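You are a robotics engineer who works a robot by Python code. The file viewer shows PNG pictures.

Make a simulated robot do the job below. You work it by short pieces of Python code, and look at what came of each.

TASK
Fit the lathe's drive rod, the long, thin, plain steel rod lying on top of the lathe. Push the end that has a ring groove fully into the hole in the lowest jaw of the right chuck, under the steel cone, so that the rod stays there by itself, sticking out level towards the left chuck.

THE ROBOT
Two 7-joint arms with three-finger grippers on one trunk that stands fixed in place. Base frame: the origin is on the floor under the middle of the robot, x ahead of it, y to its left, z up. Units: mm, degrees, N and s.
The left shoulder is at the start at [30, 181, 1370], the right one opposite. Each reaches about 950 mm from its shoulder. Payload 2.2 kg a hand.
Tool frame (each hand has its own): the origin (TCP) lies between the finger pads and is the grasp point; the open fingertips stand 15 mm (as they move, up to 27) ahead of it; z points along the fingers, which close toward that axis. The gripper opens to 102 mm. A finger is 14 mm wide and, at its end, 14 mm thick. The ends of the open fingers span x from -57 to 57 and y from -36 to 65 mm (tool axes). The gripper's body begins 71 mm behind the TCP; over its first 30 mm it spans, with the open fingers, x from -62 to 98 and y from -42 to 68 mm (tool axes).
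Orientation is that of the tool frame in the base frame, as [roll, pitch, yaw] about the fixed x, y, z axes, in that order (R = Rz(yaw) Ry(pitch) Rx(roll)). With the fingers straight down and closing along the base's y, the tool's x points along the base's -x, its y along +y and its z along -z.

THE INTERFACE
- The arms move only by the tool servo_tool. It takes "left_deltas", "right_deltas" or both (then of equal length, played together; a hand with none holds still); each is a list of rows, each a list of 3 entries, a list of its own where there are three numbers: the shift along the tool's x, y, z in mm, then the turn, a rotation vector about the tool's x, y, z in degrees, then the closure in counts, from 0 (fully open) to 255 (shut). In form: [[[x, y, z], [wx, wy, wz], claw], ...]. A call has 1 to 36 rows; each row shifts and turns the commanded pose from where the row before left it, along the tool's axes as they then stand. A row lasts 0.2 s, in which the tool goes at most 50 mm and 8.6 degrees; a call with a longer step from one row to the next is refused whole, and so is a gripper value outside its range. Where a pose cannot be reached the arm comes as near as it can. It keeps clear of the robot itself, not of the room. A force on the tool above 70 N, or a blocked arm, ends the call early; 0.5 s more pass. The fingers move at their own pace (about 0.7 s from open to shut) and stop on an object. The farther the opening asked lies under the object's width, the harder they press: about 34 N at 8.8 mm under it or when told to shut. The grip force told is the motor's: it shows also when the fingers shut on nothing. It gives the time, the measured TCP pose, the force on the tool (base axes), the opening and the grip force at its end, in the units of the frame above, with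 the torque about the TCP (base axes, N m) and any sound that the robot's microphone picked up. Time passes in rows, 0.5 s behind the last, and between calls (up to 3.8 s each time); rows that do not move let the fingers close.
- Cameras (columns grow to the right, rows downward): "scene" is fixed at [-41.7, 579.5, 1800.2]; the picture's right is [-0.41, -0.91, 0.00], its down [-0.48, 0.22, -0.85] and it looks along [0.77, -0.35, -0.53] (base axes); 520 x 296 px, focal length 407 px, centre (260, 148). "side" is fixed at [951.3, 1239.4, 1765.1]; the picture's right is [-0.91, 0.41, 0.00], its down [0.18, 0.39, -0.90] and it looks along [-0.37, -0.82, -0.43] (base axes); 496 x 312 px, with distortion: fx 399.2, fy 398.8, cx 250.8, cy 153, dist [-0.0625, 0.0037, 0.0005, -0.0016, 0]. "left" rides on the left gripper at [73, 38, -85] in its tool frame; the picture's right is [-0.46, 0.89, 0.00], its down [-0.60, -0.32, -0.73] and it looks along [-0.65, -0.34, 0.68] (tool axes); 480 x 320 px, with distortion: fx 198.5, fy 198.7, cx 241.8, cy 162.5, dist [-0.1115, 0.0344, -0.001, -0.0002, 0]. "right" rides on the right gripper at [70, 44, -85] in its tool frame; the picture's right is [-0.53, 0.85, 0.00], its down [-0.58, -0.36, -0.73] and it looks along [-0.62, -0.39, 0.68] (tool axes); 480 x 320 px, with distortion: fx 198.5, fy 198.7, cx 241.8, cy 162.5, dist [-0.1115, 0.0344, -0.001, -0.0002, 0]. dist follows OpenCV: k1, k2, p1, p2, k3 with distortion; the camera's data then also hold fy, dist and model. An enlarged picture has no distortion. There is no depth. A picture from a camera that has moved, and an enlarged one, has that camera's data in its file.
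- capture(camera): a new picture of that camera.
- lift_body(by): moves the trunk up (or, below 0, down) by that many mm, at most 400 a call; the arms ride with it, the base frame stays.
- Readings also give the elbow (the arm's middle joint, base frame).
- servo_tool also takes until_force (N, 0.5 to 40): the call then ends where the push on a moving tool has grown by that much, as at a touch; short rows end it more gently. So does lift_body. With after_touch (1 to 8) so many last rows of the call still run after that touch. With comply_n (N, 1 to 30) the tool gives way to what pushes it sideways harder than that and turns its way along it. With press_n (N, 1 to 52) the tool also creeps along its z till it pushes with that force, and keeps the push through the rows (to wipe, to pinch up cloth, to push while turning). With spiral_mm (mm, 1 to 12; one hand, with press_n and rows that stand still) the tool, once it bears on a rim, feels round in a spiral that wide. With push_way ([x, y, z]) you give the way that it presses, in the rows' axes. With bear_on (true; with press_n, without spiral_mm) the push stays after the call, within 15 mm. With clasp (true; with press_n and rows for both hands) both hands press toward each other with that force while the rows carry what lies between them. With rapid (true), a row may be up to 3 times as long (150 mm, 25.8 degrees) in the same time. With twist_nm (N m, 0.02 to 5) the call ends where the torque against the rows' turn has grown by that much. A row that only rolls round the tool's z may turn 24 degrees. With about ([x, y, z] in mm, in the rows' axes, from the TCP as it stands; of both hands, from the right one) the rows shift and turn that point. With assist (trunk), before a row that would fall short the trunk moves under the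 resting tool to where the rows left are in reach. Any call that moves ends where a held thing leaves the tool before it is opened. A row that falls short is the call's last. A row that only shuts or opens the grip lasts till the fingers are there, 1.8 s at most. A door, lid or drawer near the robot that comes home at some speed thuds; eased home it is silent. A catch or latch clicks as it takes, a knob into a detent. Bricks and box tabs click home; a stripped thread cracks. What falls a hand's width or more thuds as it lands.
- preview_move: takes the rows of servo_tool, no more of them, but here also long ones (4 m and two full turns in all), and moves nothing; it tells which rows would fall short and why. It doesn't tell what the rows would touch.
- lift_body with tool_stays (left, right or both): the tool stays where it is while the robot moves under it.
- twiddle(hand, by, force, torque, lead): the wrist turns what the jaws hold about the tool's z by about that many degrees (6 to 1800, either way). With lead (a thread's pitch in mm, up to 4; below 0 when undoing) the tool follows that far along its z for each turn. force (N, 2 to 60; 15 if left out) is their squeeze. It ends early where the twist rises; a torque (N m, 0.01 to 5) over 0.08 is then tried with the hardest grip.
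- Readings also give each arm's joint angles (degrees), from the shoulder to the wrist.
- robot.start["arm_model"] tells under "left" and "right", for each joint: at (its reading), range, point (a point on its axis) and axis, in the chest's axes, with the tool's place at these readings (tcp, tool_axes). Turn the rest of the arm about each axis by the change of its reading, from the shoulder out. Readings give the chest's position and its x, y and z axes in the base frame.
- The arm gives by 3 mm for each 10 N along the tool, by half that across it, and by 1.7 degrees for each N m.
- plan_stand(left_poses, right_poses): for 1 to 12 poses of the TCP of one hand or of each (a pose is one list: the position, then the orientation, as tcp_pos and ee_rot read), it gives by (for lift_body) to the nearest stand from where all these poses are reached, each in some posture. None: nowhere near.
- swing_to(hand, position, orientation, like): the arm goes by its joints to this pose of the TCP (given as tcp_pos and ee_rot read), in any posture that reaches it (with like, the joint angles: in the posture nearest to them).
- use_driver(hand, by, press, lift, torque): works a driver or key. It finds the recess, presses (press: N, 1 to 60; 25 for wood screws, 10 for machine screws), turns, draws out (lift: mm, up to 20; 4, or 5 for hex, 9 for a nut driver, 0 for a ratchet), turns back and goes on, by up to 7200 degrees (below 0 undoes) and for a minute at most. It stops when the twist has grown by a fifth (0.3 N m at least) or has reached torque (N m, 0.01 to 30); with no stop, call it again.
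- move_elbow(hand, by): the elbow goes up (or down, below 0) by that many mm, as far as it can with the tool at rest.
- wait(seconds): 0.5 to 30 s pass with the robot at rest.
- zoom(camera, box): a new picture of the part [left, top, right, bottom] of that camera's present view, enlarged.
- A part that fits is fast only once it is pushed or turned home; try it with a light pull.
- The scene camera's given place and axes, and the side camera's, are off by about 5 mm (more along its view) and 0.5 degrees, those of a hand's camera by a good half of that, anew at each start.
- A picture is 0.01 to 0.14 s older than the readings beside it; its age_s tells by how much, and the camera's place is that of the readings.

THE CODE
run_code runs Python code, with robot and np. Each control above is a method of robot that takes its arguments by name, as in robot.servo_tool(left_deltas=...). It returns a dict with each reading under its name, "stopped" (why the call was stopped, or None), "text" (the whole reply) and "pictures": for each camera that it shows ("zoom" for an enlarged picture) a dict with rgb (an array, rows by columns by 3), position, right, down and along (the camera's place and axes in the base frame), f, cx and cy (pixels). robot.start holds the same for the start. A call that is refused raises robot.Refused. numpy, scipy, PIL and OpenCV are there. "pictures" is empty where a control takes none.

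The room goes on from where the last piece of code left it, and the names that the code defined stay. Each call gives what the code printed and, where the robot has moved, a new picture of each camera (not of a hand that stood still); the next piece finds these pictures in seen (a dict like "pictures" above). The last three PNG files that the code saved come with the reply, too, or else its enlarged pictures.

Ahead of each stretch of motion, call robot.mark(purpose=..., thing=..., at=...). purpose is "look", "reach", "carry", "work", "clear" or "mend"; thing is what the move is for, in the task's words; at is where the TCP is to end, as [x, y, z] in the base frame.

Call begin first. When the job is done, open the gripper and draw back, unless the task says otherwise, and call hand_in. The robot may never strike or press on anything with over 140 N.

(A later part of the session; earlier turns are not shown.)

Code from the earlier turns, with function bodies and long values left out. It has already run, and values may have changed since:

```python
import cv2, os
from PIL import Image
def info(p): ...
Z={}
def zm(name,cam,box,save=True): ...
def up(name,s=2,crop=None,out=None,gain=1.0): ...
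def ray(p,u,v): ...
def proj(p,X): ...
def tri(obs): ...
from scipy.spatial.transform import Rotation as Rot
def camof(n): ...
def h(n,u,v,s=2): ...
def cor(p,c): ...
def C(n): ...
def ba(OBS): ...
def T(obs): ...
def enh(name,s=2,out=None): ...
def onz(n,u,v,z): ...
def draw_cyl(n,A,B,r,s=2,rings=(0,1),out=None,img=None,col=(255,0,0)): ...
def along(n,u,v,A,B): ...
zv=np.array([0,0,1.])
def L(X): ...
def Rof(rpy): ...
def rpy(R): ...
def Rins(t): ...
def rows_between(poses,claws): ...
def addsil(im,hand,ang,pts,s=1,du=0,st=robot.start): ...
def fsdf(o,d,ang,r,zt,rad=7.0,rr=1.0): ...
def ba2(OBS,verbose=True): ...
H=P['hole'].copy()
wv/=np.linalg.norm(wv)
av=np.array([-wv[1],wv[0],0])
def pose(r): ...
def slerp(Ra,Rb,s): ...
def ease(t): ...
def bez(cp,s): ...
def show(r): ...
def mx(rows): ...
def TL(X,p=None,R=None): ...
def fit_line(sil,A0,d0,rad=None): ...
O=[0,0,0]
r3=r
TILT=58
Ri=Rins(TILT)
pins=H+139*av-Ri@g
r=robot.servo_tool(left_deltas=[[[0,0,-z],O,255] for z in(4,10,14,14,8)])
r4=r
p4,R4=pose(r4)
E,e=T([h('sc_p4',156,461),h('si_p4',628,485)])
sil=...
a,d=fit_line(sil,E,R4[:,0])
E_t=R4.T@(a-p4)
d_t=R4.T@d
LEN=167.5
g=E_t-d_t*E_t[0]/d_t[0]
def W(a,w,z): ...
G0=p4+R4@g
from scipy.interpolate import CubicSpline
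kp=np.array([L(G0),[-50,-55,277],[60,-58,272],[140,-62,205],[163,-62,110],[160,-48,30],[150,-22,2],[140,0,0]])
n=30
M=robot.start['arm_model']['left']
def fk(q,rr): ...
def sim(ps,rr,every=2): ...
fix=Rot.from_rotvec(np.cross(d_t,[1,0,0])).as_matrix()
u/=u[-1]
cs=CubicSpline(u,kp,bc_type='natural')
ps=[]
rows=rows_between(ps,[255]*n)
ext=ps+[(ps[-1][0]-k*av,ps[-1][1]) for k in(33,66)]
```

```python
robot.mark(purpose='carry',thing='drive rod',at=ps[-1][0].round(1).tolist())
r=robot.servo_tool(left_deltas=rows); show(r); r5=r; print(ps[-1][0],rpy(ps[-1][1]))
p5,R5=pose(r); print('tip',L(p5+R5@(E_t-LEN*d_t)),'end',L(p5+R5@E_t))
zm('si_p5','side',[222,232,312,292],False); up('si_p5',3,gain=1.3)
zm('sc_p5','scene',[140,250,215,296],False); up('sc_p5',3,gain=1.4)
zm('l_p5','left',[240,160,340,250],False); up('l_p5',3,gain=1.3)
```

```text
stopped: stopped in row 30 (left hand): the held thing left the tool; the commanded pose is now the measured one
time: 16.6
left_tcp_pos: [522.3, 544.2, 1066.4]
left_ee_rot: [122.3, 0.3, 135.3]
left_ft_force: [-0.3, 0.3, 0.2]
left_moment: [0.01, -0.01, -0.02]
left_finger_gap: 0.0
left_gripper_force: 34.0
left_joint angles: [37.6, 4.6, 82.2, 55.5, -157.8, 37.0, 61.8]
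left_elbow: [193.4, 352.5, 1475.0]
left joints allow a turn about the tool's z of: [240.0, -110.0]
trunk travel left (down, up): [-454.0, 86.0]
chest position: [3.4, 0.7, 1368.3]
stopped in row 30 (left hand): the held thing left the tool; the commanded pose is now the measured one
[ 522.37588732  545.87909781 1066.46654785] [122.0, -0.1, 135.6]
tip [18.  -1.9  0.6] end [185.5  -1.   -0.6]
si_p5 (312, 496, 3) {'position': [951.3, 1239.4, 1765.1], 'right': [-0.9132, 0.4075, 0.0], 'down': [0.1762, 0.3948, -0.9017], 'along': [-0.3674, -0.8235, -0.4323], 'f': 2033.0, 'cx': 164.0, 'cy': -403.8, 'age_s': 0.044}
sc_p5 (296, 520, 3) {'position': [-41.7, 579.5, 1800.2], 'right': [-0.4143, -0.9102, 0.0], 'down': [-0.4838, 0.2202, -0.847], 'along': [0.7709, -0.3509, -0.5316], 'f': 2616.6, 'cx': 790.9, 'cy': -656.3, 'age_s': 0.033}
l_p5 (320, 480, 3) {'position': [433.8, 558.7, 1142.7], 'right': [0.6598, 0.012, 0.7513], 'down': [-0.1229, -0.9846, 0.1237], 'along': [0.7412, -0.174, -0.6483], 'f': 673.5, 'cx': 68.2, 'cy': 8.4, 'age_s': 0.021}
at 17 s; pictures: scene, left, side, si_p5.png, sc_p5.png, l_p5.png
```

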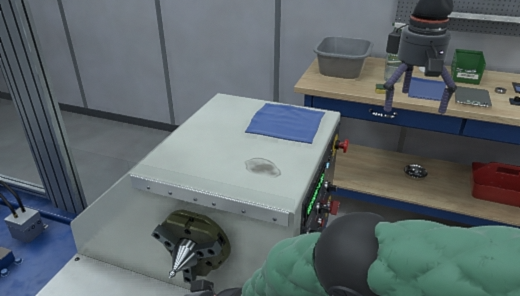

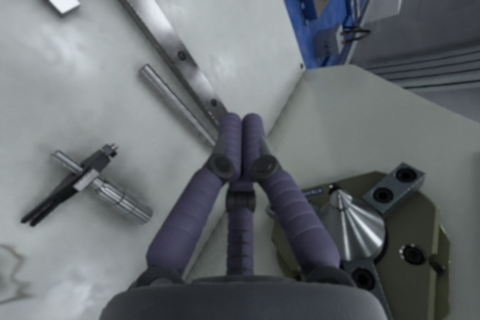

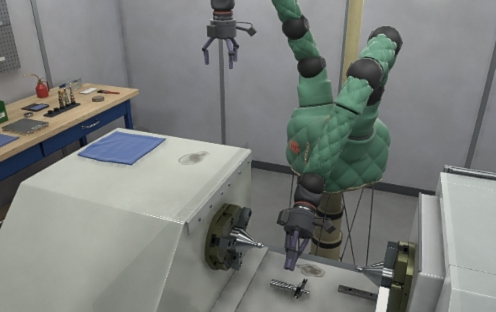

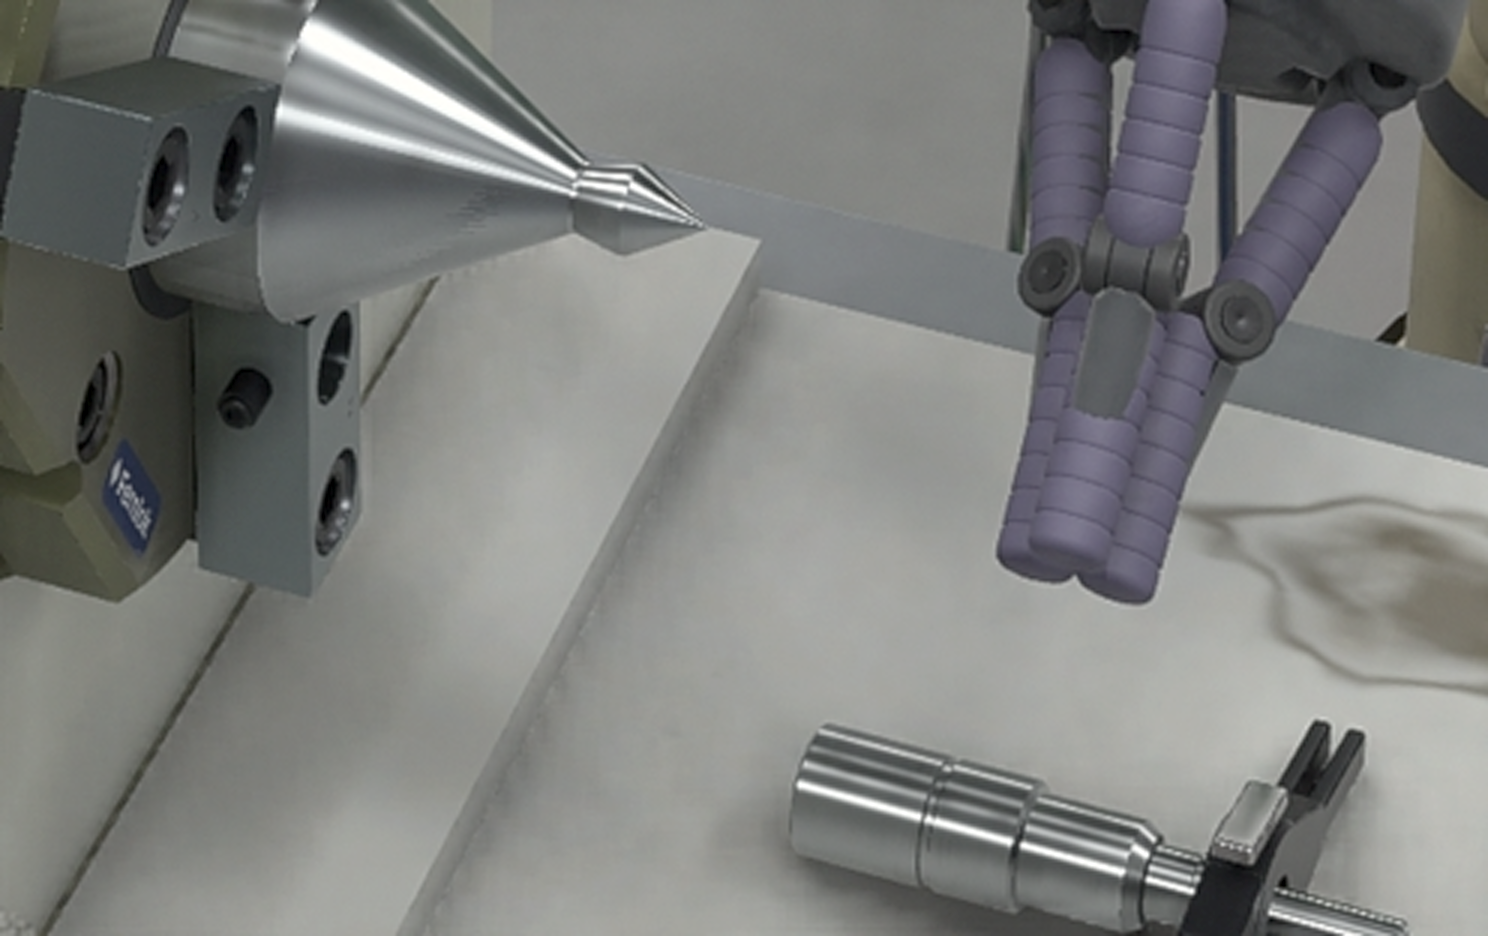

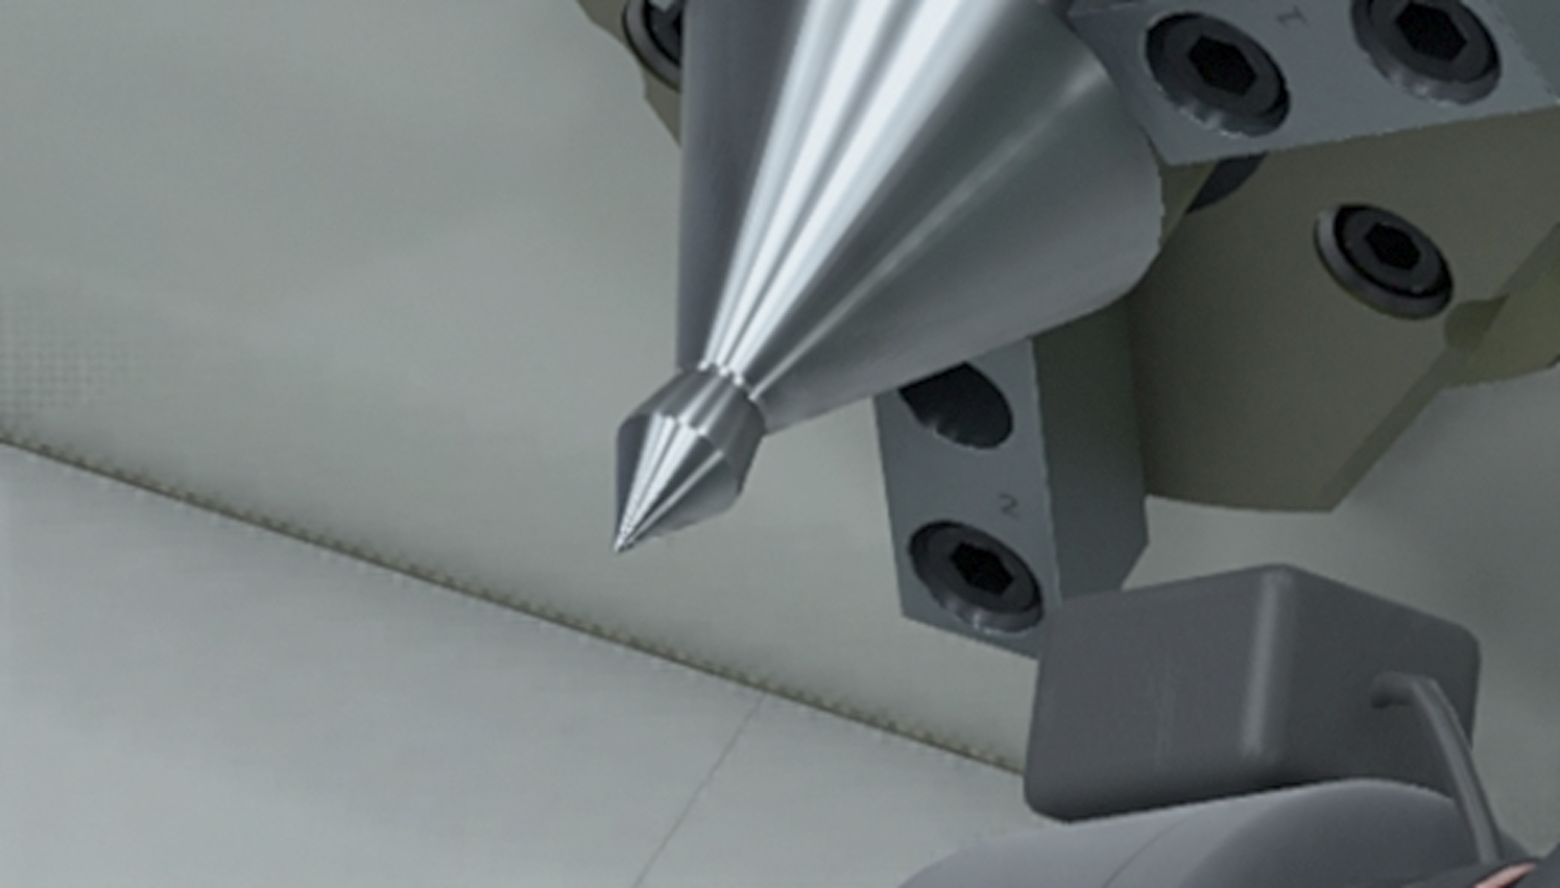

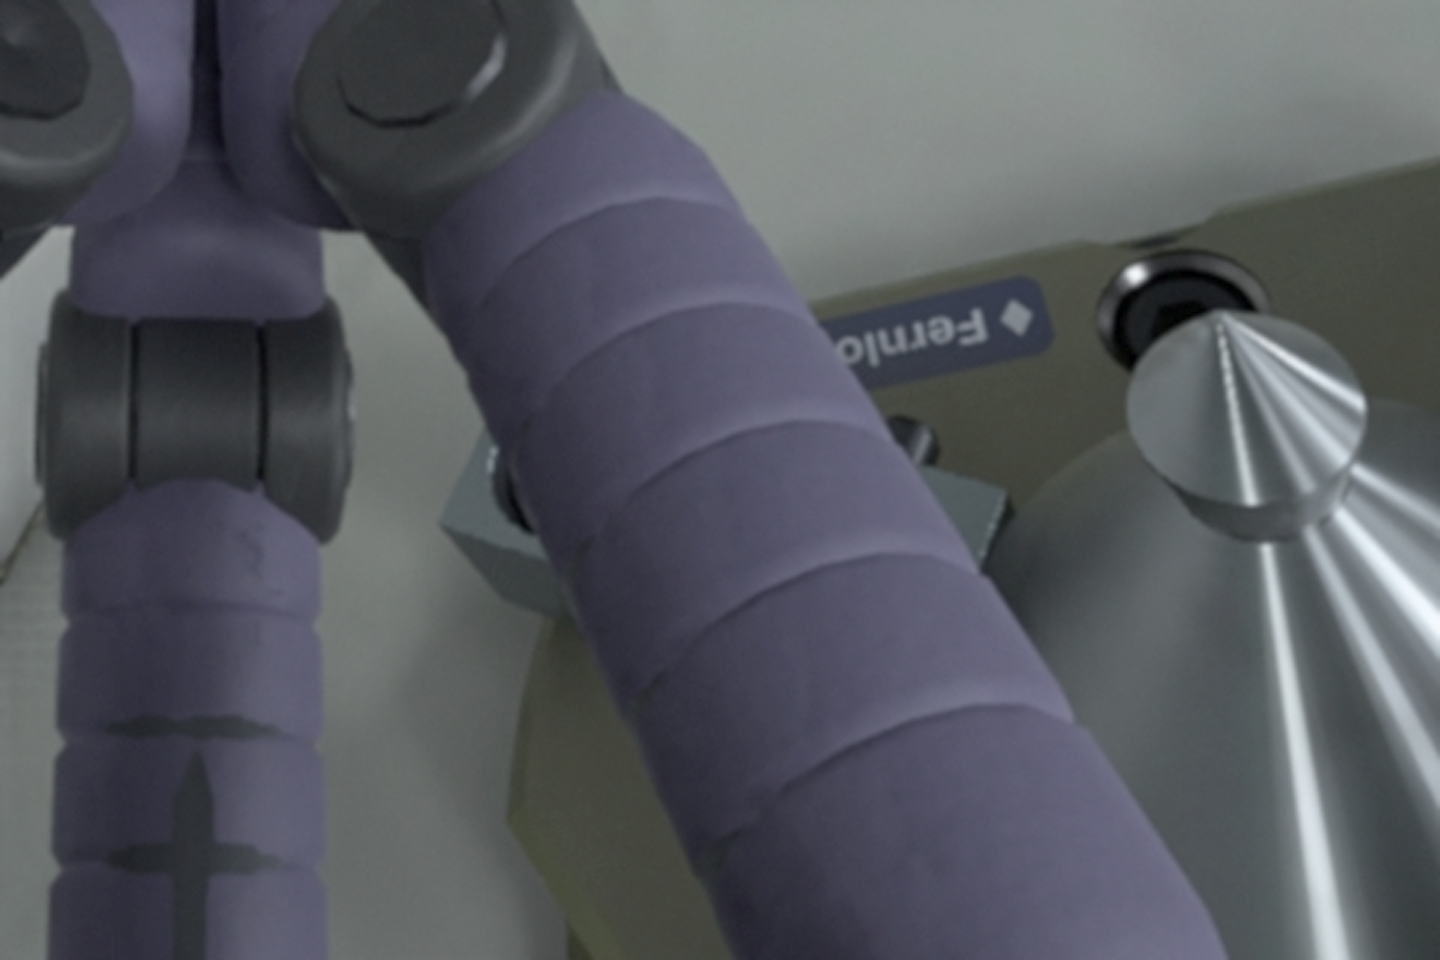

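```python
Z['l_c5']=robot.capture(camera='left')['pictures']['left']; up('l_c5',3,gain=1.1)
zm('l_d5','left',[100,0,260,170],False); up('l_d5',3,gain=1.1)
zm('si_d5','side',[220,240,400,312],False); up('si_d5',3,gain=1.1)
```

```text
l_d5 (320, 480, 3) {'position': [433.8, 558.7, 1142.7], 'right': [0.6598, 0.012, 0.7513], 'down': [-0.1229, -0.9846, 0.1237], 'along': [0.7412, -0.174, -0.6483], 'f': 342.5, 'cx': 357.0, 'cy': 306.1, 'age_s': 0.021}
si_d5 (312, 496, 3) {'position': [951.3, 1239.4, 1765.1], 'right': [-0.9132, 0.4075, 0.0], 'down': [0.1762, 0.3948, -0.9017], 'along': [-0.3674, -0.8235, -0.4323], 'f': 1079.2, 'cx': 83.8, 'cy': -136.3, 'age_s': 0.043}
at 17 s; pictures: l_c5.png, l_d5.png, si_d5.png
```

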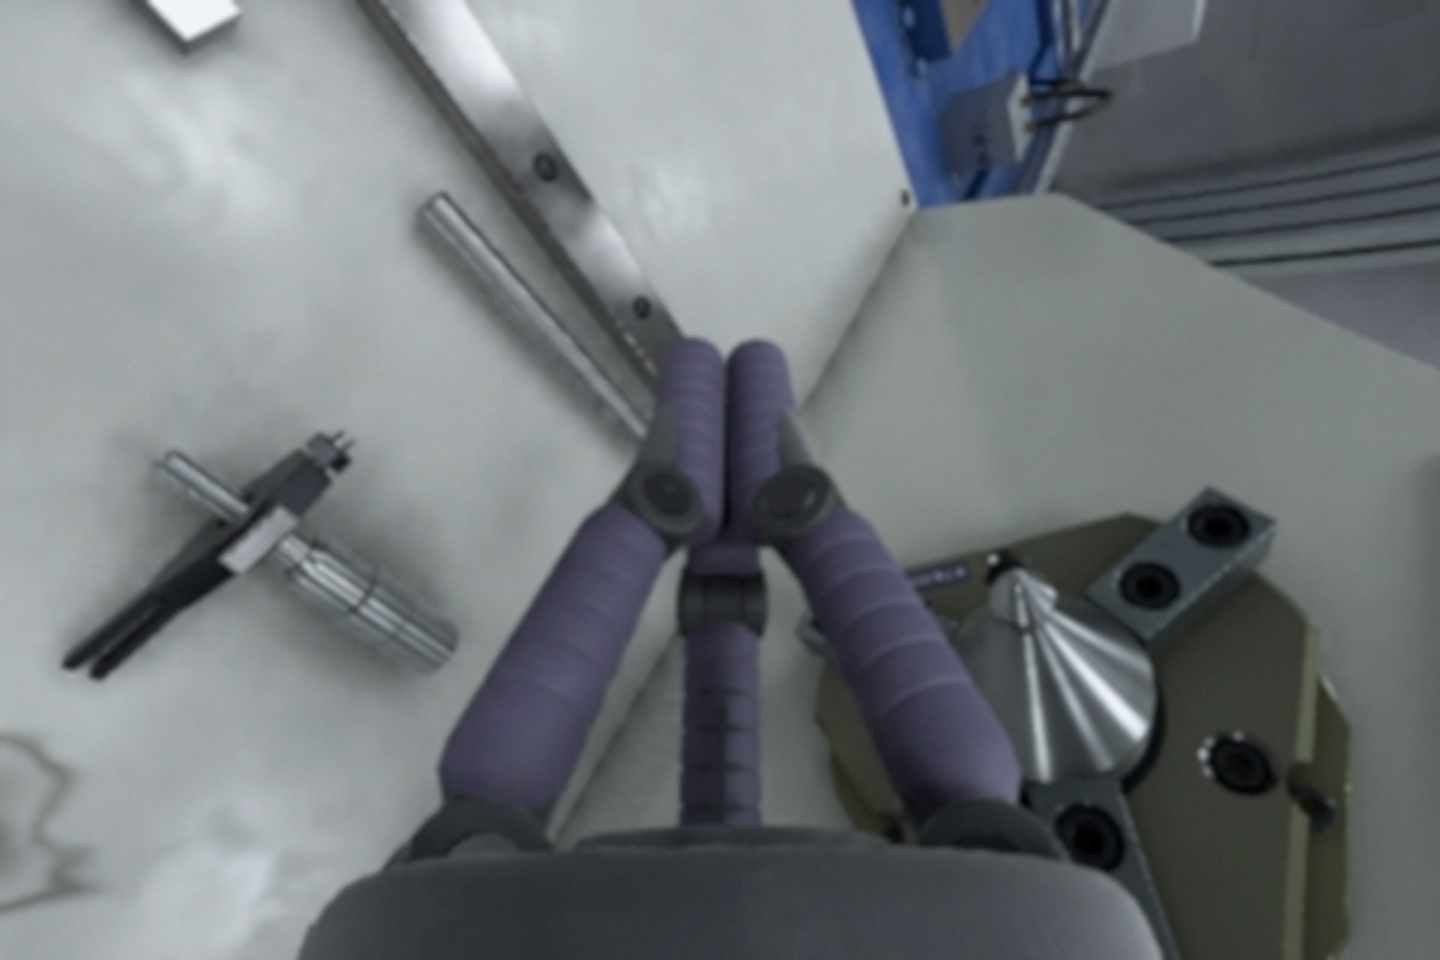

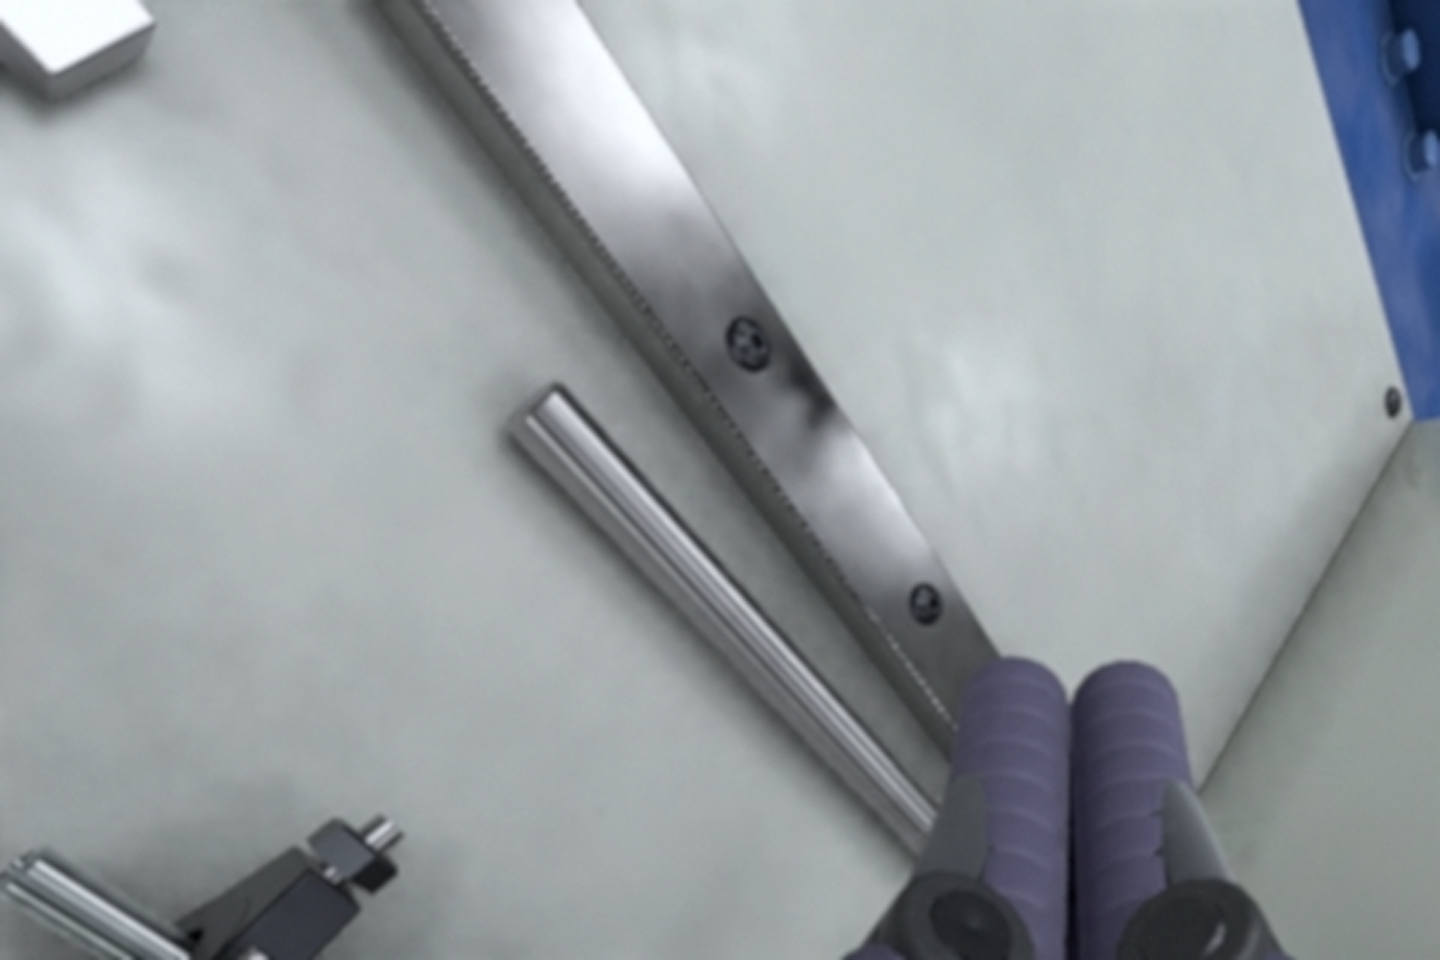

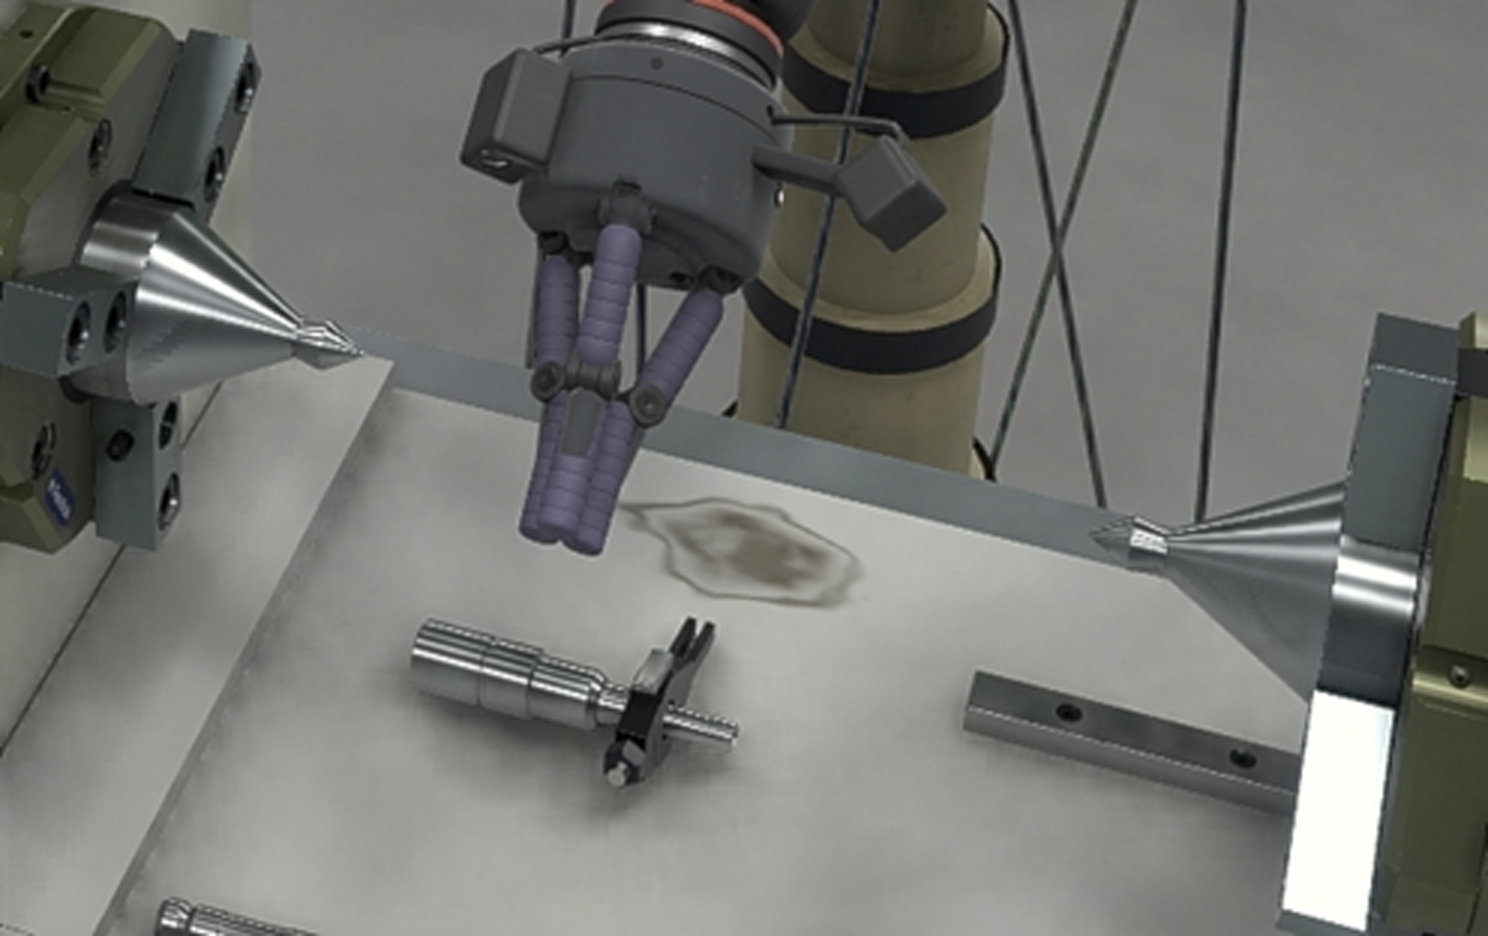

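```python
print([list(x['pictures']) for x in(r3,r4,r5)])
for nm,o in {'rail screw3':[h('l_bed',748,238),h('l_d5',747,343,3)],'rail screw2':[h('l_bed',679,376),h('l_d5',926,604,3)],
 'work end':[h('si_bed',358,543),h('l_bed',466,89),h('l_d5',8,871,3)],'tip':[h('sc_jaw',165,399),h('si_ch',695,377),h('l_p5',1222,313,3)],
 'bar corner':[h('si_d5',975,672,3),h('l_d5',52,74,3)],'bar corner2':[h('si_d5',964,705,3),h('l_d5',154,22,3)],'bar corner2 low':[h('si_d5',963,729,3),h('l_d5',143,56,3)]}.items():
    X,e=T(o); print(nm,X,e,L(X))
for z in(893,896,899,902):
    print(z,'plain',L(onz('l_d5',533/3,405/3,z)),'mid',L(onz('l_d5',925/3,828/3,z)),'groove(side)',L(onz('si_d5',180/3,920/3,z)))
if 'left' in r3['pictures']:
    ims=[cv2.resize(x['pictures']['left']['rgb'][35:215,180:310],None,fx=5,fy=5,interpolation=cv2.INTER_CUBIC) for x in(r3,r4)]
    Image.fromarray(np.hstack(ims)).save('cmp.png')
zm('si_e5','side',[232,292,272,312],False); up('si_e5',2)
```

```text
[[], [], []]
rail screw3 [583.6 648.8 912.2] [0.7, 0.7] [ 163.3   94.  -146.5]
rail screw2 [636.  594.6 914.3] [0.0, 0.0] [  87.9   92.7 -144.4]
work end [449.1 535.9 910.5] [0.5, 0.4, 0.7] [ 178.5  -81.  -148.2]
tip [ 584.2  514.5 1106. ] [0.5, 0.3, 0.6] [67.8 -0.5 47.3]
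bar corner [ 441.1  621.7 1013.4] [17.5, 17.5] [244.8 -26.  -45.3]
bar corner2 [ 449.6  629.8 1010.6] [16.6, 16.6] [244.6 -14.2 -48.1]
bar corner2 low [ 449.9  630.8 1001.8] [16.8, 16.8] [245.  -13.3 -56.9]
893 plain [ 178.3   50.6 -165.7] mid [  30.3   58.7 -165.7] groove(side) [  22.8   48.8 -165.7]
896 plain [ 178.5   49.1 -162.7] mid [  32.4   57.2 -162.7] groove(side) [  23.7   51.2 -162.7]
899 plain [ 178.8   47.6 -159.7] mid [  34.4   55.6 -159.7] groove(side) [  24.8   53.7 -159.7]
902 plain [ 179.1   46.2 -156.7] mid [  36.5   53.9 -156.7] groove(side) [  25.9   56.2 -156.7]
si_e5 (312, 496, 3) {'position': [951.3, 1239.4, 1765.1], 'right': [-0.9132, 0.4075, 0.0], 'down': [0.1762, 0.3948, -0.9017], 'along': [-0.3674, -0.8235, -0.4323], 'f': 4901.6, 'cx': 231.3, 'cy': -1691.4, 'age_s': 0.043}
at 17 s; pictures: si_e5.png
```

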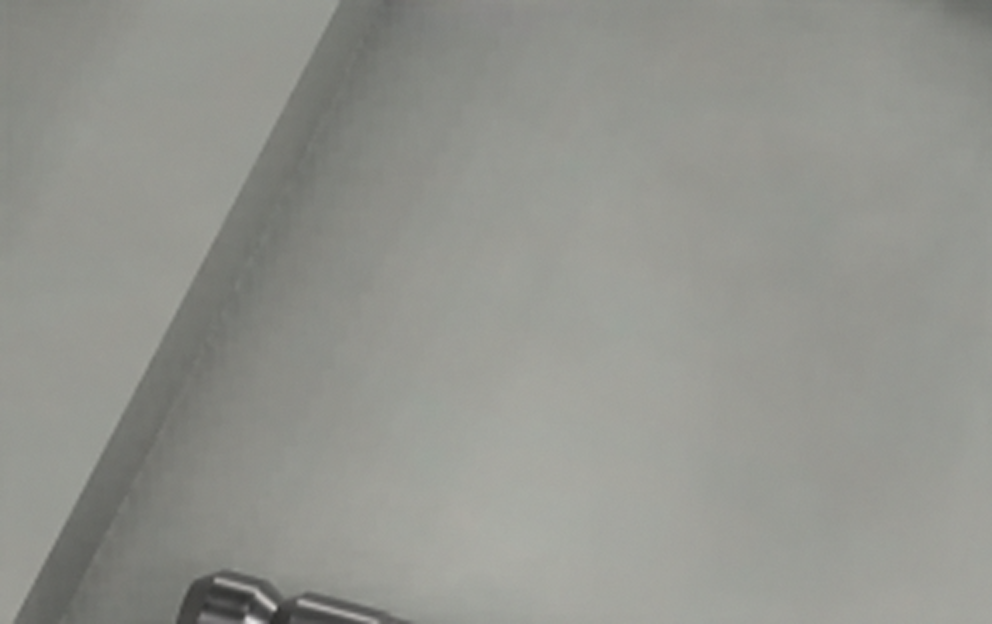

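```python
print([l for l in r5['text'].split('\n') if 'sound' in l or 'thud' in l], [k for k in r5 if 'sound' in k])
A2=W(179,47,900.5-H[2]); B2=W(12,55.5,900.5-H[2]); x2=(A2-B2)/np.linalg.norm(A2-B2)
Rg2=np.c_[x2,np.cross(-zv,x2),-zv]
pg2=A2-58*x2-5*Rg2[:,1]; pg2[2]=920
top=pg2.copy(); top[2]=1080
# rough hand model
th=np.linspace(0,2*np.pi,24,endpoint=False)
def ring(c,rad,zs): return np.vstack([np.c_[c[0]+rad*np.cos(th),c[1]+rad*np.sin(th),np.full(24,z)] for z in zs])
def handpts(rf=19):
    pts=[ring((0,0),44,np.arange(-130,-70,8)),ring((0,0),25,[-71]),ring((0,0),48,np.arange(-270,-130,10)),ring((80,42),20,[-105,-90,-72]),ring((-42,26),22,[-115,-100,-85,-71])]
    for an in(90,-30,210):
        e=np.array([np.cos(np.radians(an)),np.sin(np.radians(an))])
        pts+=[ring(rf*e,7,np.arange(-20,28,4)),ring((rf+7)*e,10,[-28,-21,-14])]+[ring((rf+7+(30-rf-7)*k)*e,8,[-21-50*k]) for k in np.linspace(0,1,10)]
    return np.vstack(pts)
def cone_clear(X):
    Y=np.c_[(X-H)@av,(X-H)@wv,X[:,2]-H[2]]; rr=np.hypot(Y[:,1],Y[:,2]-47); out=[]
    aa=np.linspace(0,68,69); pr=np.interp(aa,[0,4,46,54,68],[29,29,5.5,8,0])
    for ac in(aa,363-aa): out.append(np.hypot(Y[:,0:1]-ac,np.maximum(rr[:,None]-pr,0)).min().round(0))
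    return out+[Y[:,0].min().round(0)]
n=18; ps=[(bez([p5,(p5+top)/2+8*av+[0,0,8],top],ease(i/n)),slerp(R5,Rg2,ease(i/n))) for i in range(n+1)]
rows=rows_between(ps,[255-(255-164)*ease(i/12) for i in range(1,n+1)]); print(mx(rows))
sim(ps,r5,3)
print([cone_clear(p+handpts(25)@R.T) for p,R in ps[::3]+[(top-[0,0,k],Rg2) for k in(40,80,120,160)]])
print(robot.preview_move(left_deltas=rows)['text'])
print(robot.plan_stand(left_poses=[pg2.tolist()+rpy(Rg2),W(85,-5,21).tolist()+rpy(Rins(0))])['text'])
```

```text
[] []
(np.float64(5.865081366503133), np.float64(4.7924613562362595))
0 [  38.    6.   82.   55. -158.   36.   62.] elbow [ 229.5 -390.6  414.5] 0.29
3 [  37.    6.   78.   56. -152.   31.   56.] elbow [ 230.2 -385.8  424.2] 0.25
6 [  37.   12.   62.   63. -129.   21.   36.] elbow [ 231.4 -359.8  449. ] 0.19
9 [ 36.  32.  22.  81. -82.  18.  -9.] elbow [ 230.9 -307.8  477.8] 0.14
12 [ 36.  47.   2.  77. -35.  32. -54.] elbow [ 222.1 -284.4  460.2] 0.25
15 [ 36.  57.  -4.  62. -22.  51. -67.] elbow [ 208.8 -268.   419.2] 0.29
18 [ 36.  62.  -7.  54. -19.  60. -70.] elbow [ 201.1 -261.2  393.8] 0.24
[[np.float64(58.0), np.float64(94.0), np.float64(69.0)], [np.float64(56.0), np.float64(90.0), np.float64(69.0)], [np.float64(45.0), np.float64(82.0), np.float64(68.0)], [np.float64(30.0), np.float64(83.0), np.float64(67.0)], [np.float64(21.0), np.float64(94.0), np.float64(63.0)], [np.float64(25.0), np.float64(108.0), np.float64(60.0)], [np.float64(29.0), np.float64(114.0), np.float64(58.0)], [np.float64(27.0), np.float64(104.0), np.float64(58.0)], [np.float64(25.0), np.float64(104.0), np.float64(58.0)], [np.float64(22.0), np.float64(112.0), np.float64(58.0)], [np.float64(22.0), np.float64(132.0), np.float64(58.0)]]
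every row is in reach
by: -200.0
at 17 s; pictures: scene, side
```

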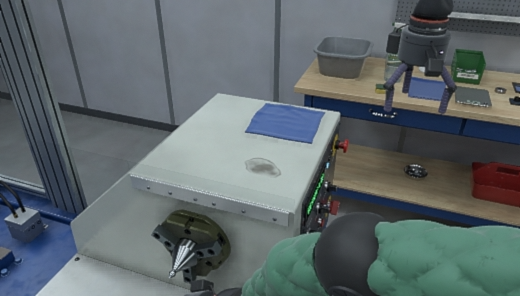

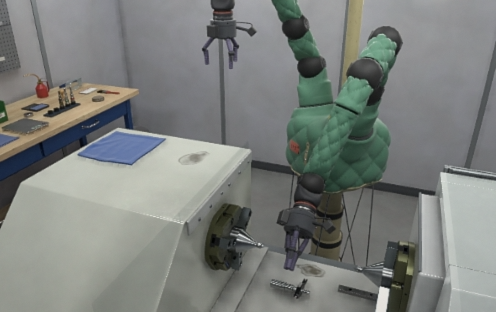

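```python
t=robot.preview_move(left_deltas=rows+[[[0,0,45],O,164]])['text']; print(t)
if 'every row' in t:
    robot.mark(purpose='mend',thing='drive rod',at=pg2.round(1).tolist())
    r=robot.servo_tool(left_deltas=rows); show(r); r6=r; p6,R6=pose(r); print(top,rpy(Rg2),L(p6))
    zm('l_p6','left',[160,0,340,160],False); up('l_p6',3,gain=1.1)
    zm('si_p6','side',[200,190,330,290],False); up('si_p6',2,gain=1.1)
```

```text
every row is in reach
stopped: None
time: 21.4
left_tcp_pos: [579.4, 584.1, 1079.3]
left_ee_rot: [179.7, 0.2, 137.9]
left_ft_force: [-0.1, -0.5, -0.2]
left_moment: [-0.01, -0.03, 0.01]
left_finger_gap: 33.8
left_gripper_force: 0.0
left_joint angles: [36.1, 59.8, -5.9, 57.4, -18.9, 57.4, -69.6]
left_elbow: [302.1, 425.7, 1462.8]
left joints allow a turn about the tool's z of: [100.0, -240.0]
trunk travel left (down, up): [-454.0, 86.0]
chest position: [4.7, 2.1, 1368.3]
[ 578.93297258  584.1239293  1080.        ] [-180.0, 0.0, 137.89] [120.5  45.3  20.6]
l_p6 (320, 480, 3) {'position': [548.0, 661.4, 1164.5], 'right': [0.9378, 0.347, 0.0078], 'down': [0.2311, -0.6413, 0.7317], 'along': [0.2589, -0.6844, -0.6816], 'f': 366.1, 'cx': 223.0, 'cy': 324.5, 'age_s': 0.014}
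si_p6 (312, 496, 3) {'position': [951.3, 1239.4, 1765.1], 'right': [-0.9132, 0.4075, 0.0], 'down': [0.1762, 0.3948, -0.9017], 'along': [-0.3674, -0.8235, -0.4323], 'f': 1226.6, 'cx': 203.4, 'cy': -114.1, 'age_s': 0.037}
at 21 s; pictures: scene, left, side, l_p6.png, si_p6.png
```

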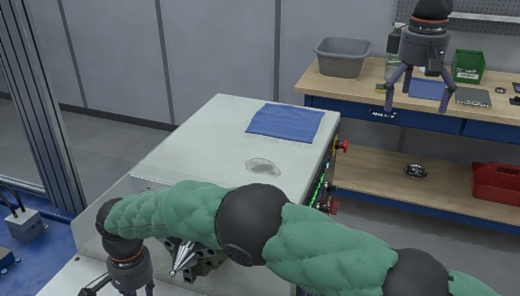

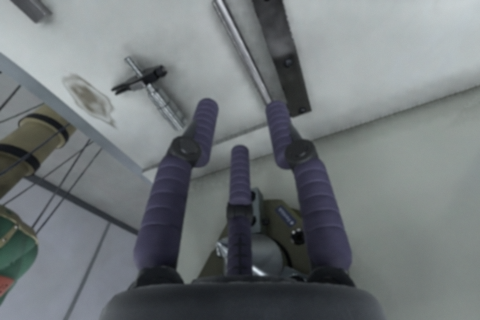

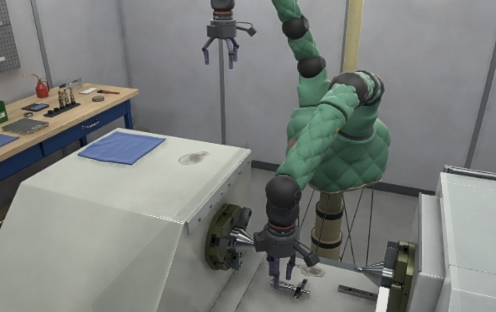

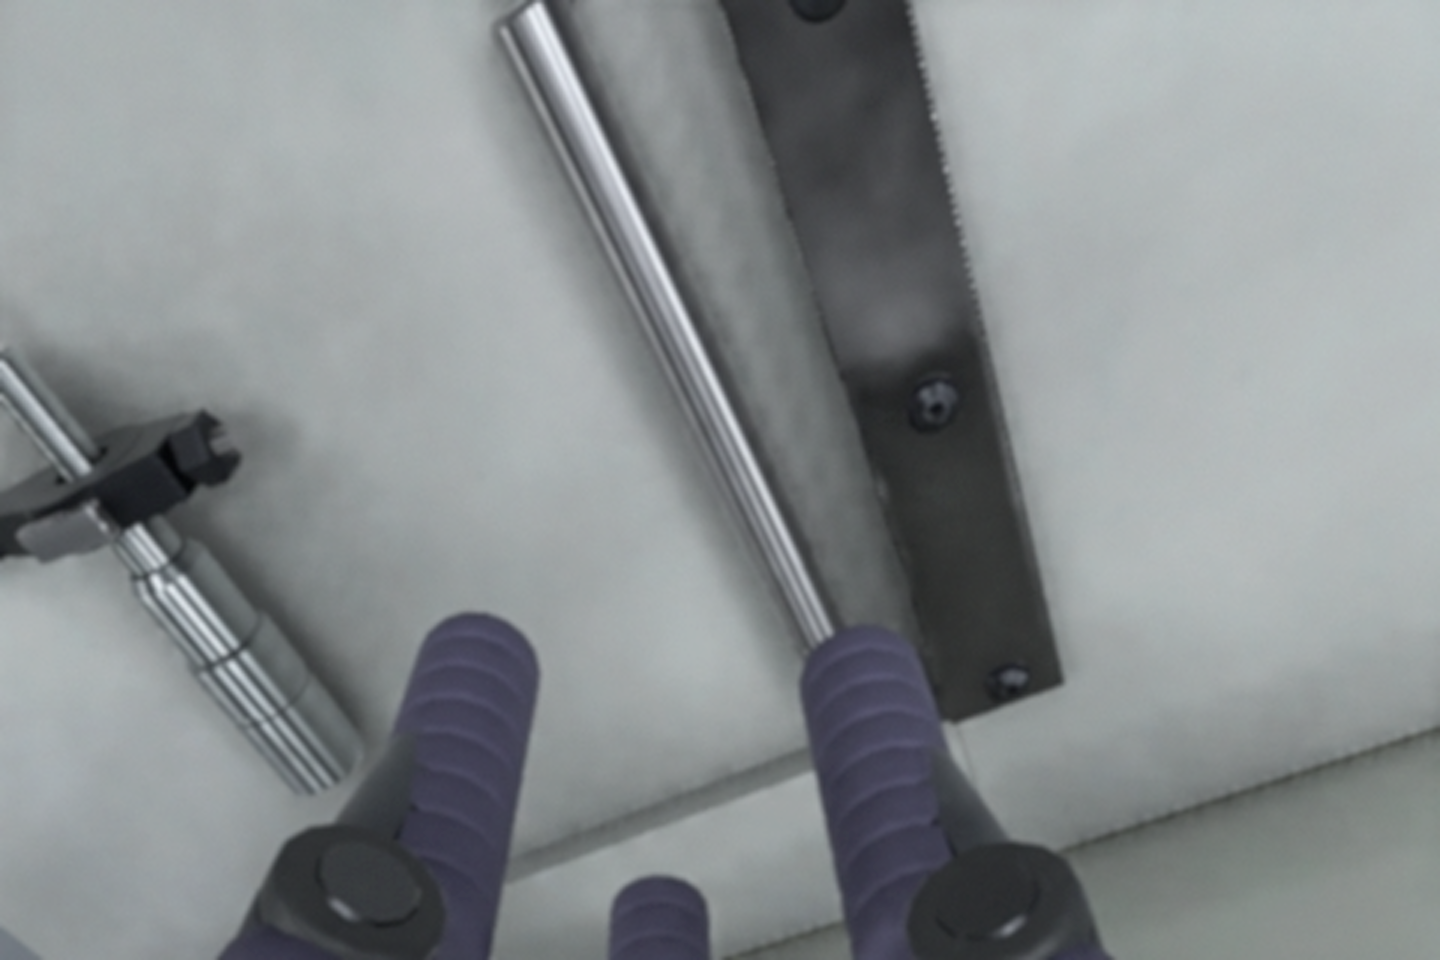

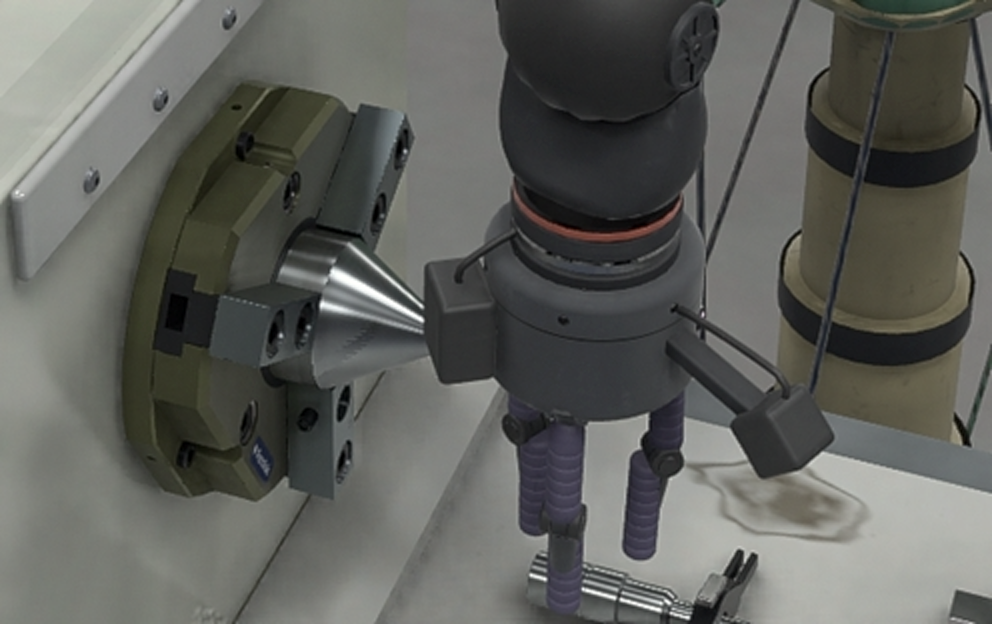

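```python
silb=[h('l_d5',570,394,3),h('l_d5',750,597,3),h('l_d5',935,803,3),h('l_d5',520,445,3),h('l_d5',720,656,3),h('l_d5',905,853,3),
      h('l_p6',503,50,3),h('l_p6',650,352,3),h('l_p6',790,640,3),h('l_p6',585,40,3),h('l_p6',715,350,3),h('l_p6',832,622,3)]
a,d=fit_line(silb,A2,x2); print(L(a),d,np.degrees(np.arctan2(d[1],d[0])),TL(a,p6,R6),R6.T@d)
X,e=T([h('l_bed',679,376),h('l_d5',926,604,3),h('l_p6',933,404,3)]); print(X,L(X),e)
for u,v in[(735,50),(790,225),(850,400),(920,50),(985,350)]: print(L(onz('l_p6',u/3,v/3,X[2]-1.5)))
for u,v in[(560,190),(820,540)]: print('d5 top edge',L(onz('l_d5',u/3,v/3,X[2]-1.5)))
for u,v in[(560,235),(820,590)]: print('d5 foot',L(onz('l_d5',u/3,v/3,893)))
im=cv2.resize(Z['si_p6']['rgb'],None,fx=2,fy=2).copy()
for q in proj(C('si_p6'),p6+handpts(25)@R6.T)*2: cv2.circle(im,(int(q[0]),int(q[1])),1,(255,0,0),-1)
Image.fromarray(im).save('m.png')
zm('sc_p6','scene',[70,200,240,296],False);im=cv2.resize(Z['sc_p6']['rgb'],None,fx=2,fy=2).copy()
for q in proj(C('sc_p6'),p6+handpts(25)@R6.T)*2: cv2.circle(im,(int(q[0]),int(q[1])),1,(255,0,0),-1)
Image.fromarray(im).save('m2.png')
```

```text
rad 7.15 res [ 0.47  0.61  1.34  0.53  0.67  1.23 -0.2  -0.77 -1.5  -0.13 -0.95 -1.3 ]
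[ 179.    46.9 -158.6] [-0.73429106  0.67868199 -0.01440149] 137.25377386643103 [ 59.    3.6 179. ] [0.99987687 0.01122008 0.01097023]
[637.9 595.3 911.2] [  87.    94.6 -147.5] [0.6, 0.7, 0.6]
[ 159.5   78.5 -149. ]
[ 130.7   78.3 -149. ]
[  95.2   79.  -149. ]
[ 145.8  108.2 -149. ]
[  92.8  107.6 -149. ]
d5 top edge [ 204.1   78.6 -149. ]
d5 top edge [ 119.4   79.6 -149. ]
d5 foot [ 198.3   82.6 -165.7]
d5 foot [ 104.4   80.9 -165.7]
sc_p6 (296, 520, 3) {'position': [-41.7, 579.5, 1800.2], 'right': [-0.4143, -0.9102, 0.0], 'down': [-0.4838, 0.2202, -0.847], 'along': [0.7709, -0.3509, -0.5316], 'f': 1243.8, 'cx': 581.2, 'cy': -156.7, 'age_s': 0.026}
at 21 s; pictures: m.png, m2.png
```

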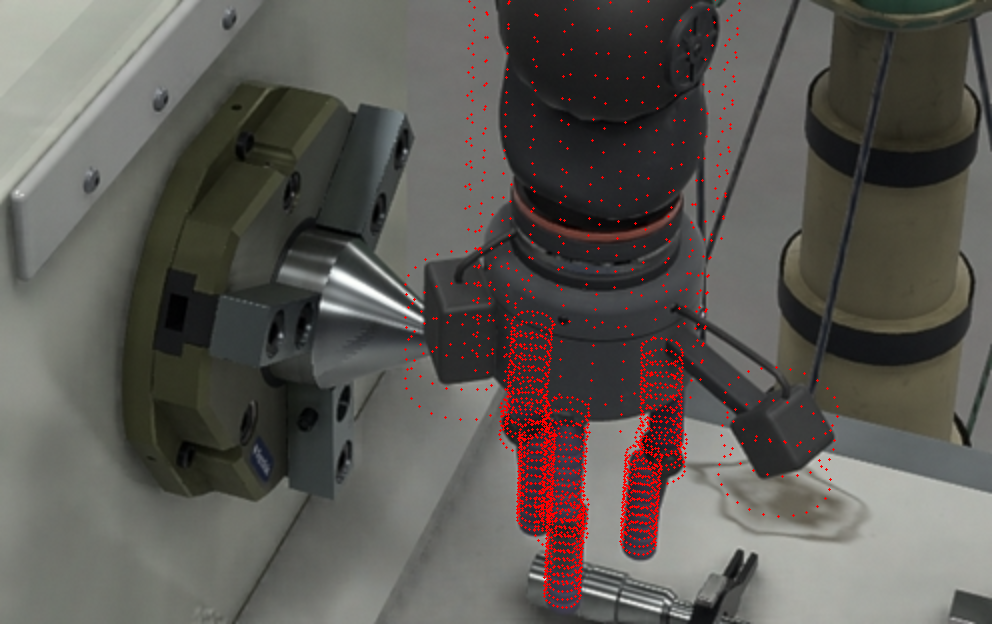

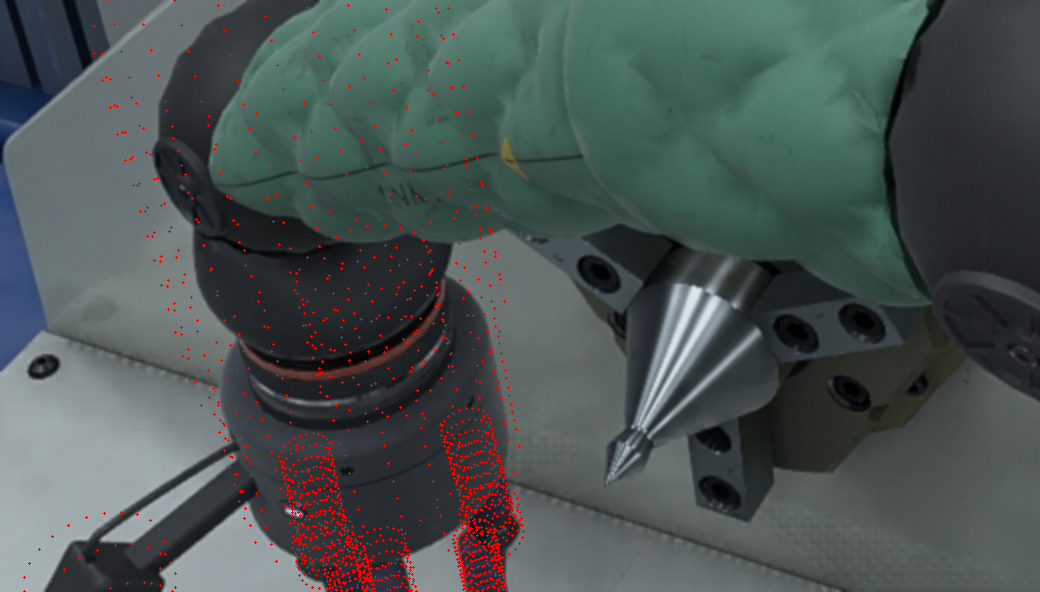

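```python
r=robot.lift_body(by=-125); show(r); r7=r; p7,R7=pose(r); print(L(p7))
zm('l_p7','left',[160,10,370,210],False); up('l_p7',3,gain=1.1)
zm('si_p7','side',[200,210,330,312],False); up('si_p7',2,gain=1.1)
```

```text
stopped: None
time: 23.7
left_tcp_pos: [578.3, 583.9, 955.4]
left_ee_rot: [179.8, 0.1, 137.9]
left_ft_force: [-0.4, 0.5, 0.4]
left_moment: [-0.02, 0.0, -0.01]
left_finger_gap: 33.3
left_gripper_force: 0.0
left_joint angles: [36.1, 60.5, -6.9, 57.5, -18.8, 57.8, -69.7]
left_elbow: [301.7, 428.2, 1344.7]
trunk travel left (down, up): [-329.0, 211.0]
chest position: [5.1, 1.4, 1243.3]
[ 121.1   44.3 -103.3]
l_p7 (320, 480, 3) {'position': [548.9, 661.1, 1041.0], 'right': [0.9381, 0.3463, 0.0051], 'down': [0.232, -0.6391, 0.7333], 'along': [0.2572, -0.6868, -0.6798], 'f': 294.2, 'cx': 201.4, 'cy': 245.7, 'age_s': 0.017}
si_p7 (312, 496, 3) {'position': [951.3, 1239.4, 1765.1], 'right': [-0.9132, 0.4075, 0.0], 'down': [0.1762, 0.3948, -0.9017], 'along': [-0.3674, -0.8235, -0.4323], 'f': 1195.6, 'cx': 204.3, 'cy': -171.2, 'age_s': 0.039}
at 24 s; pictures: scene, right, left, side, l_p7.png, si_p7.png
```

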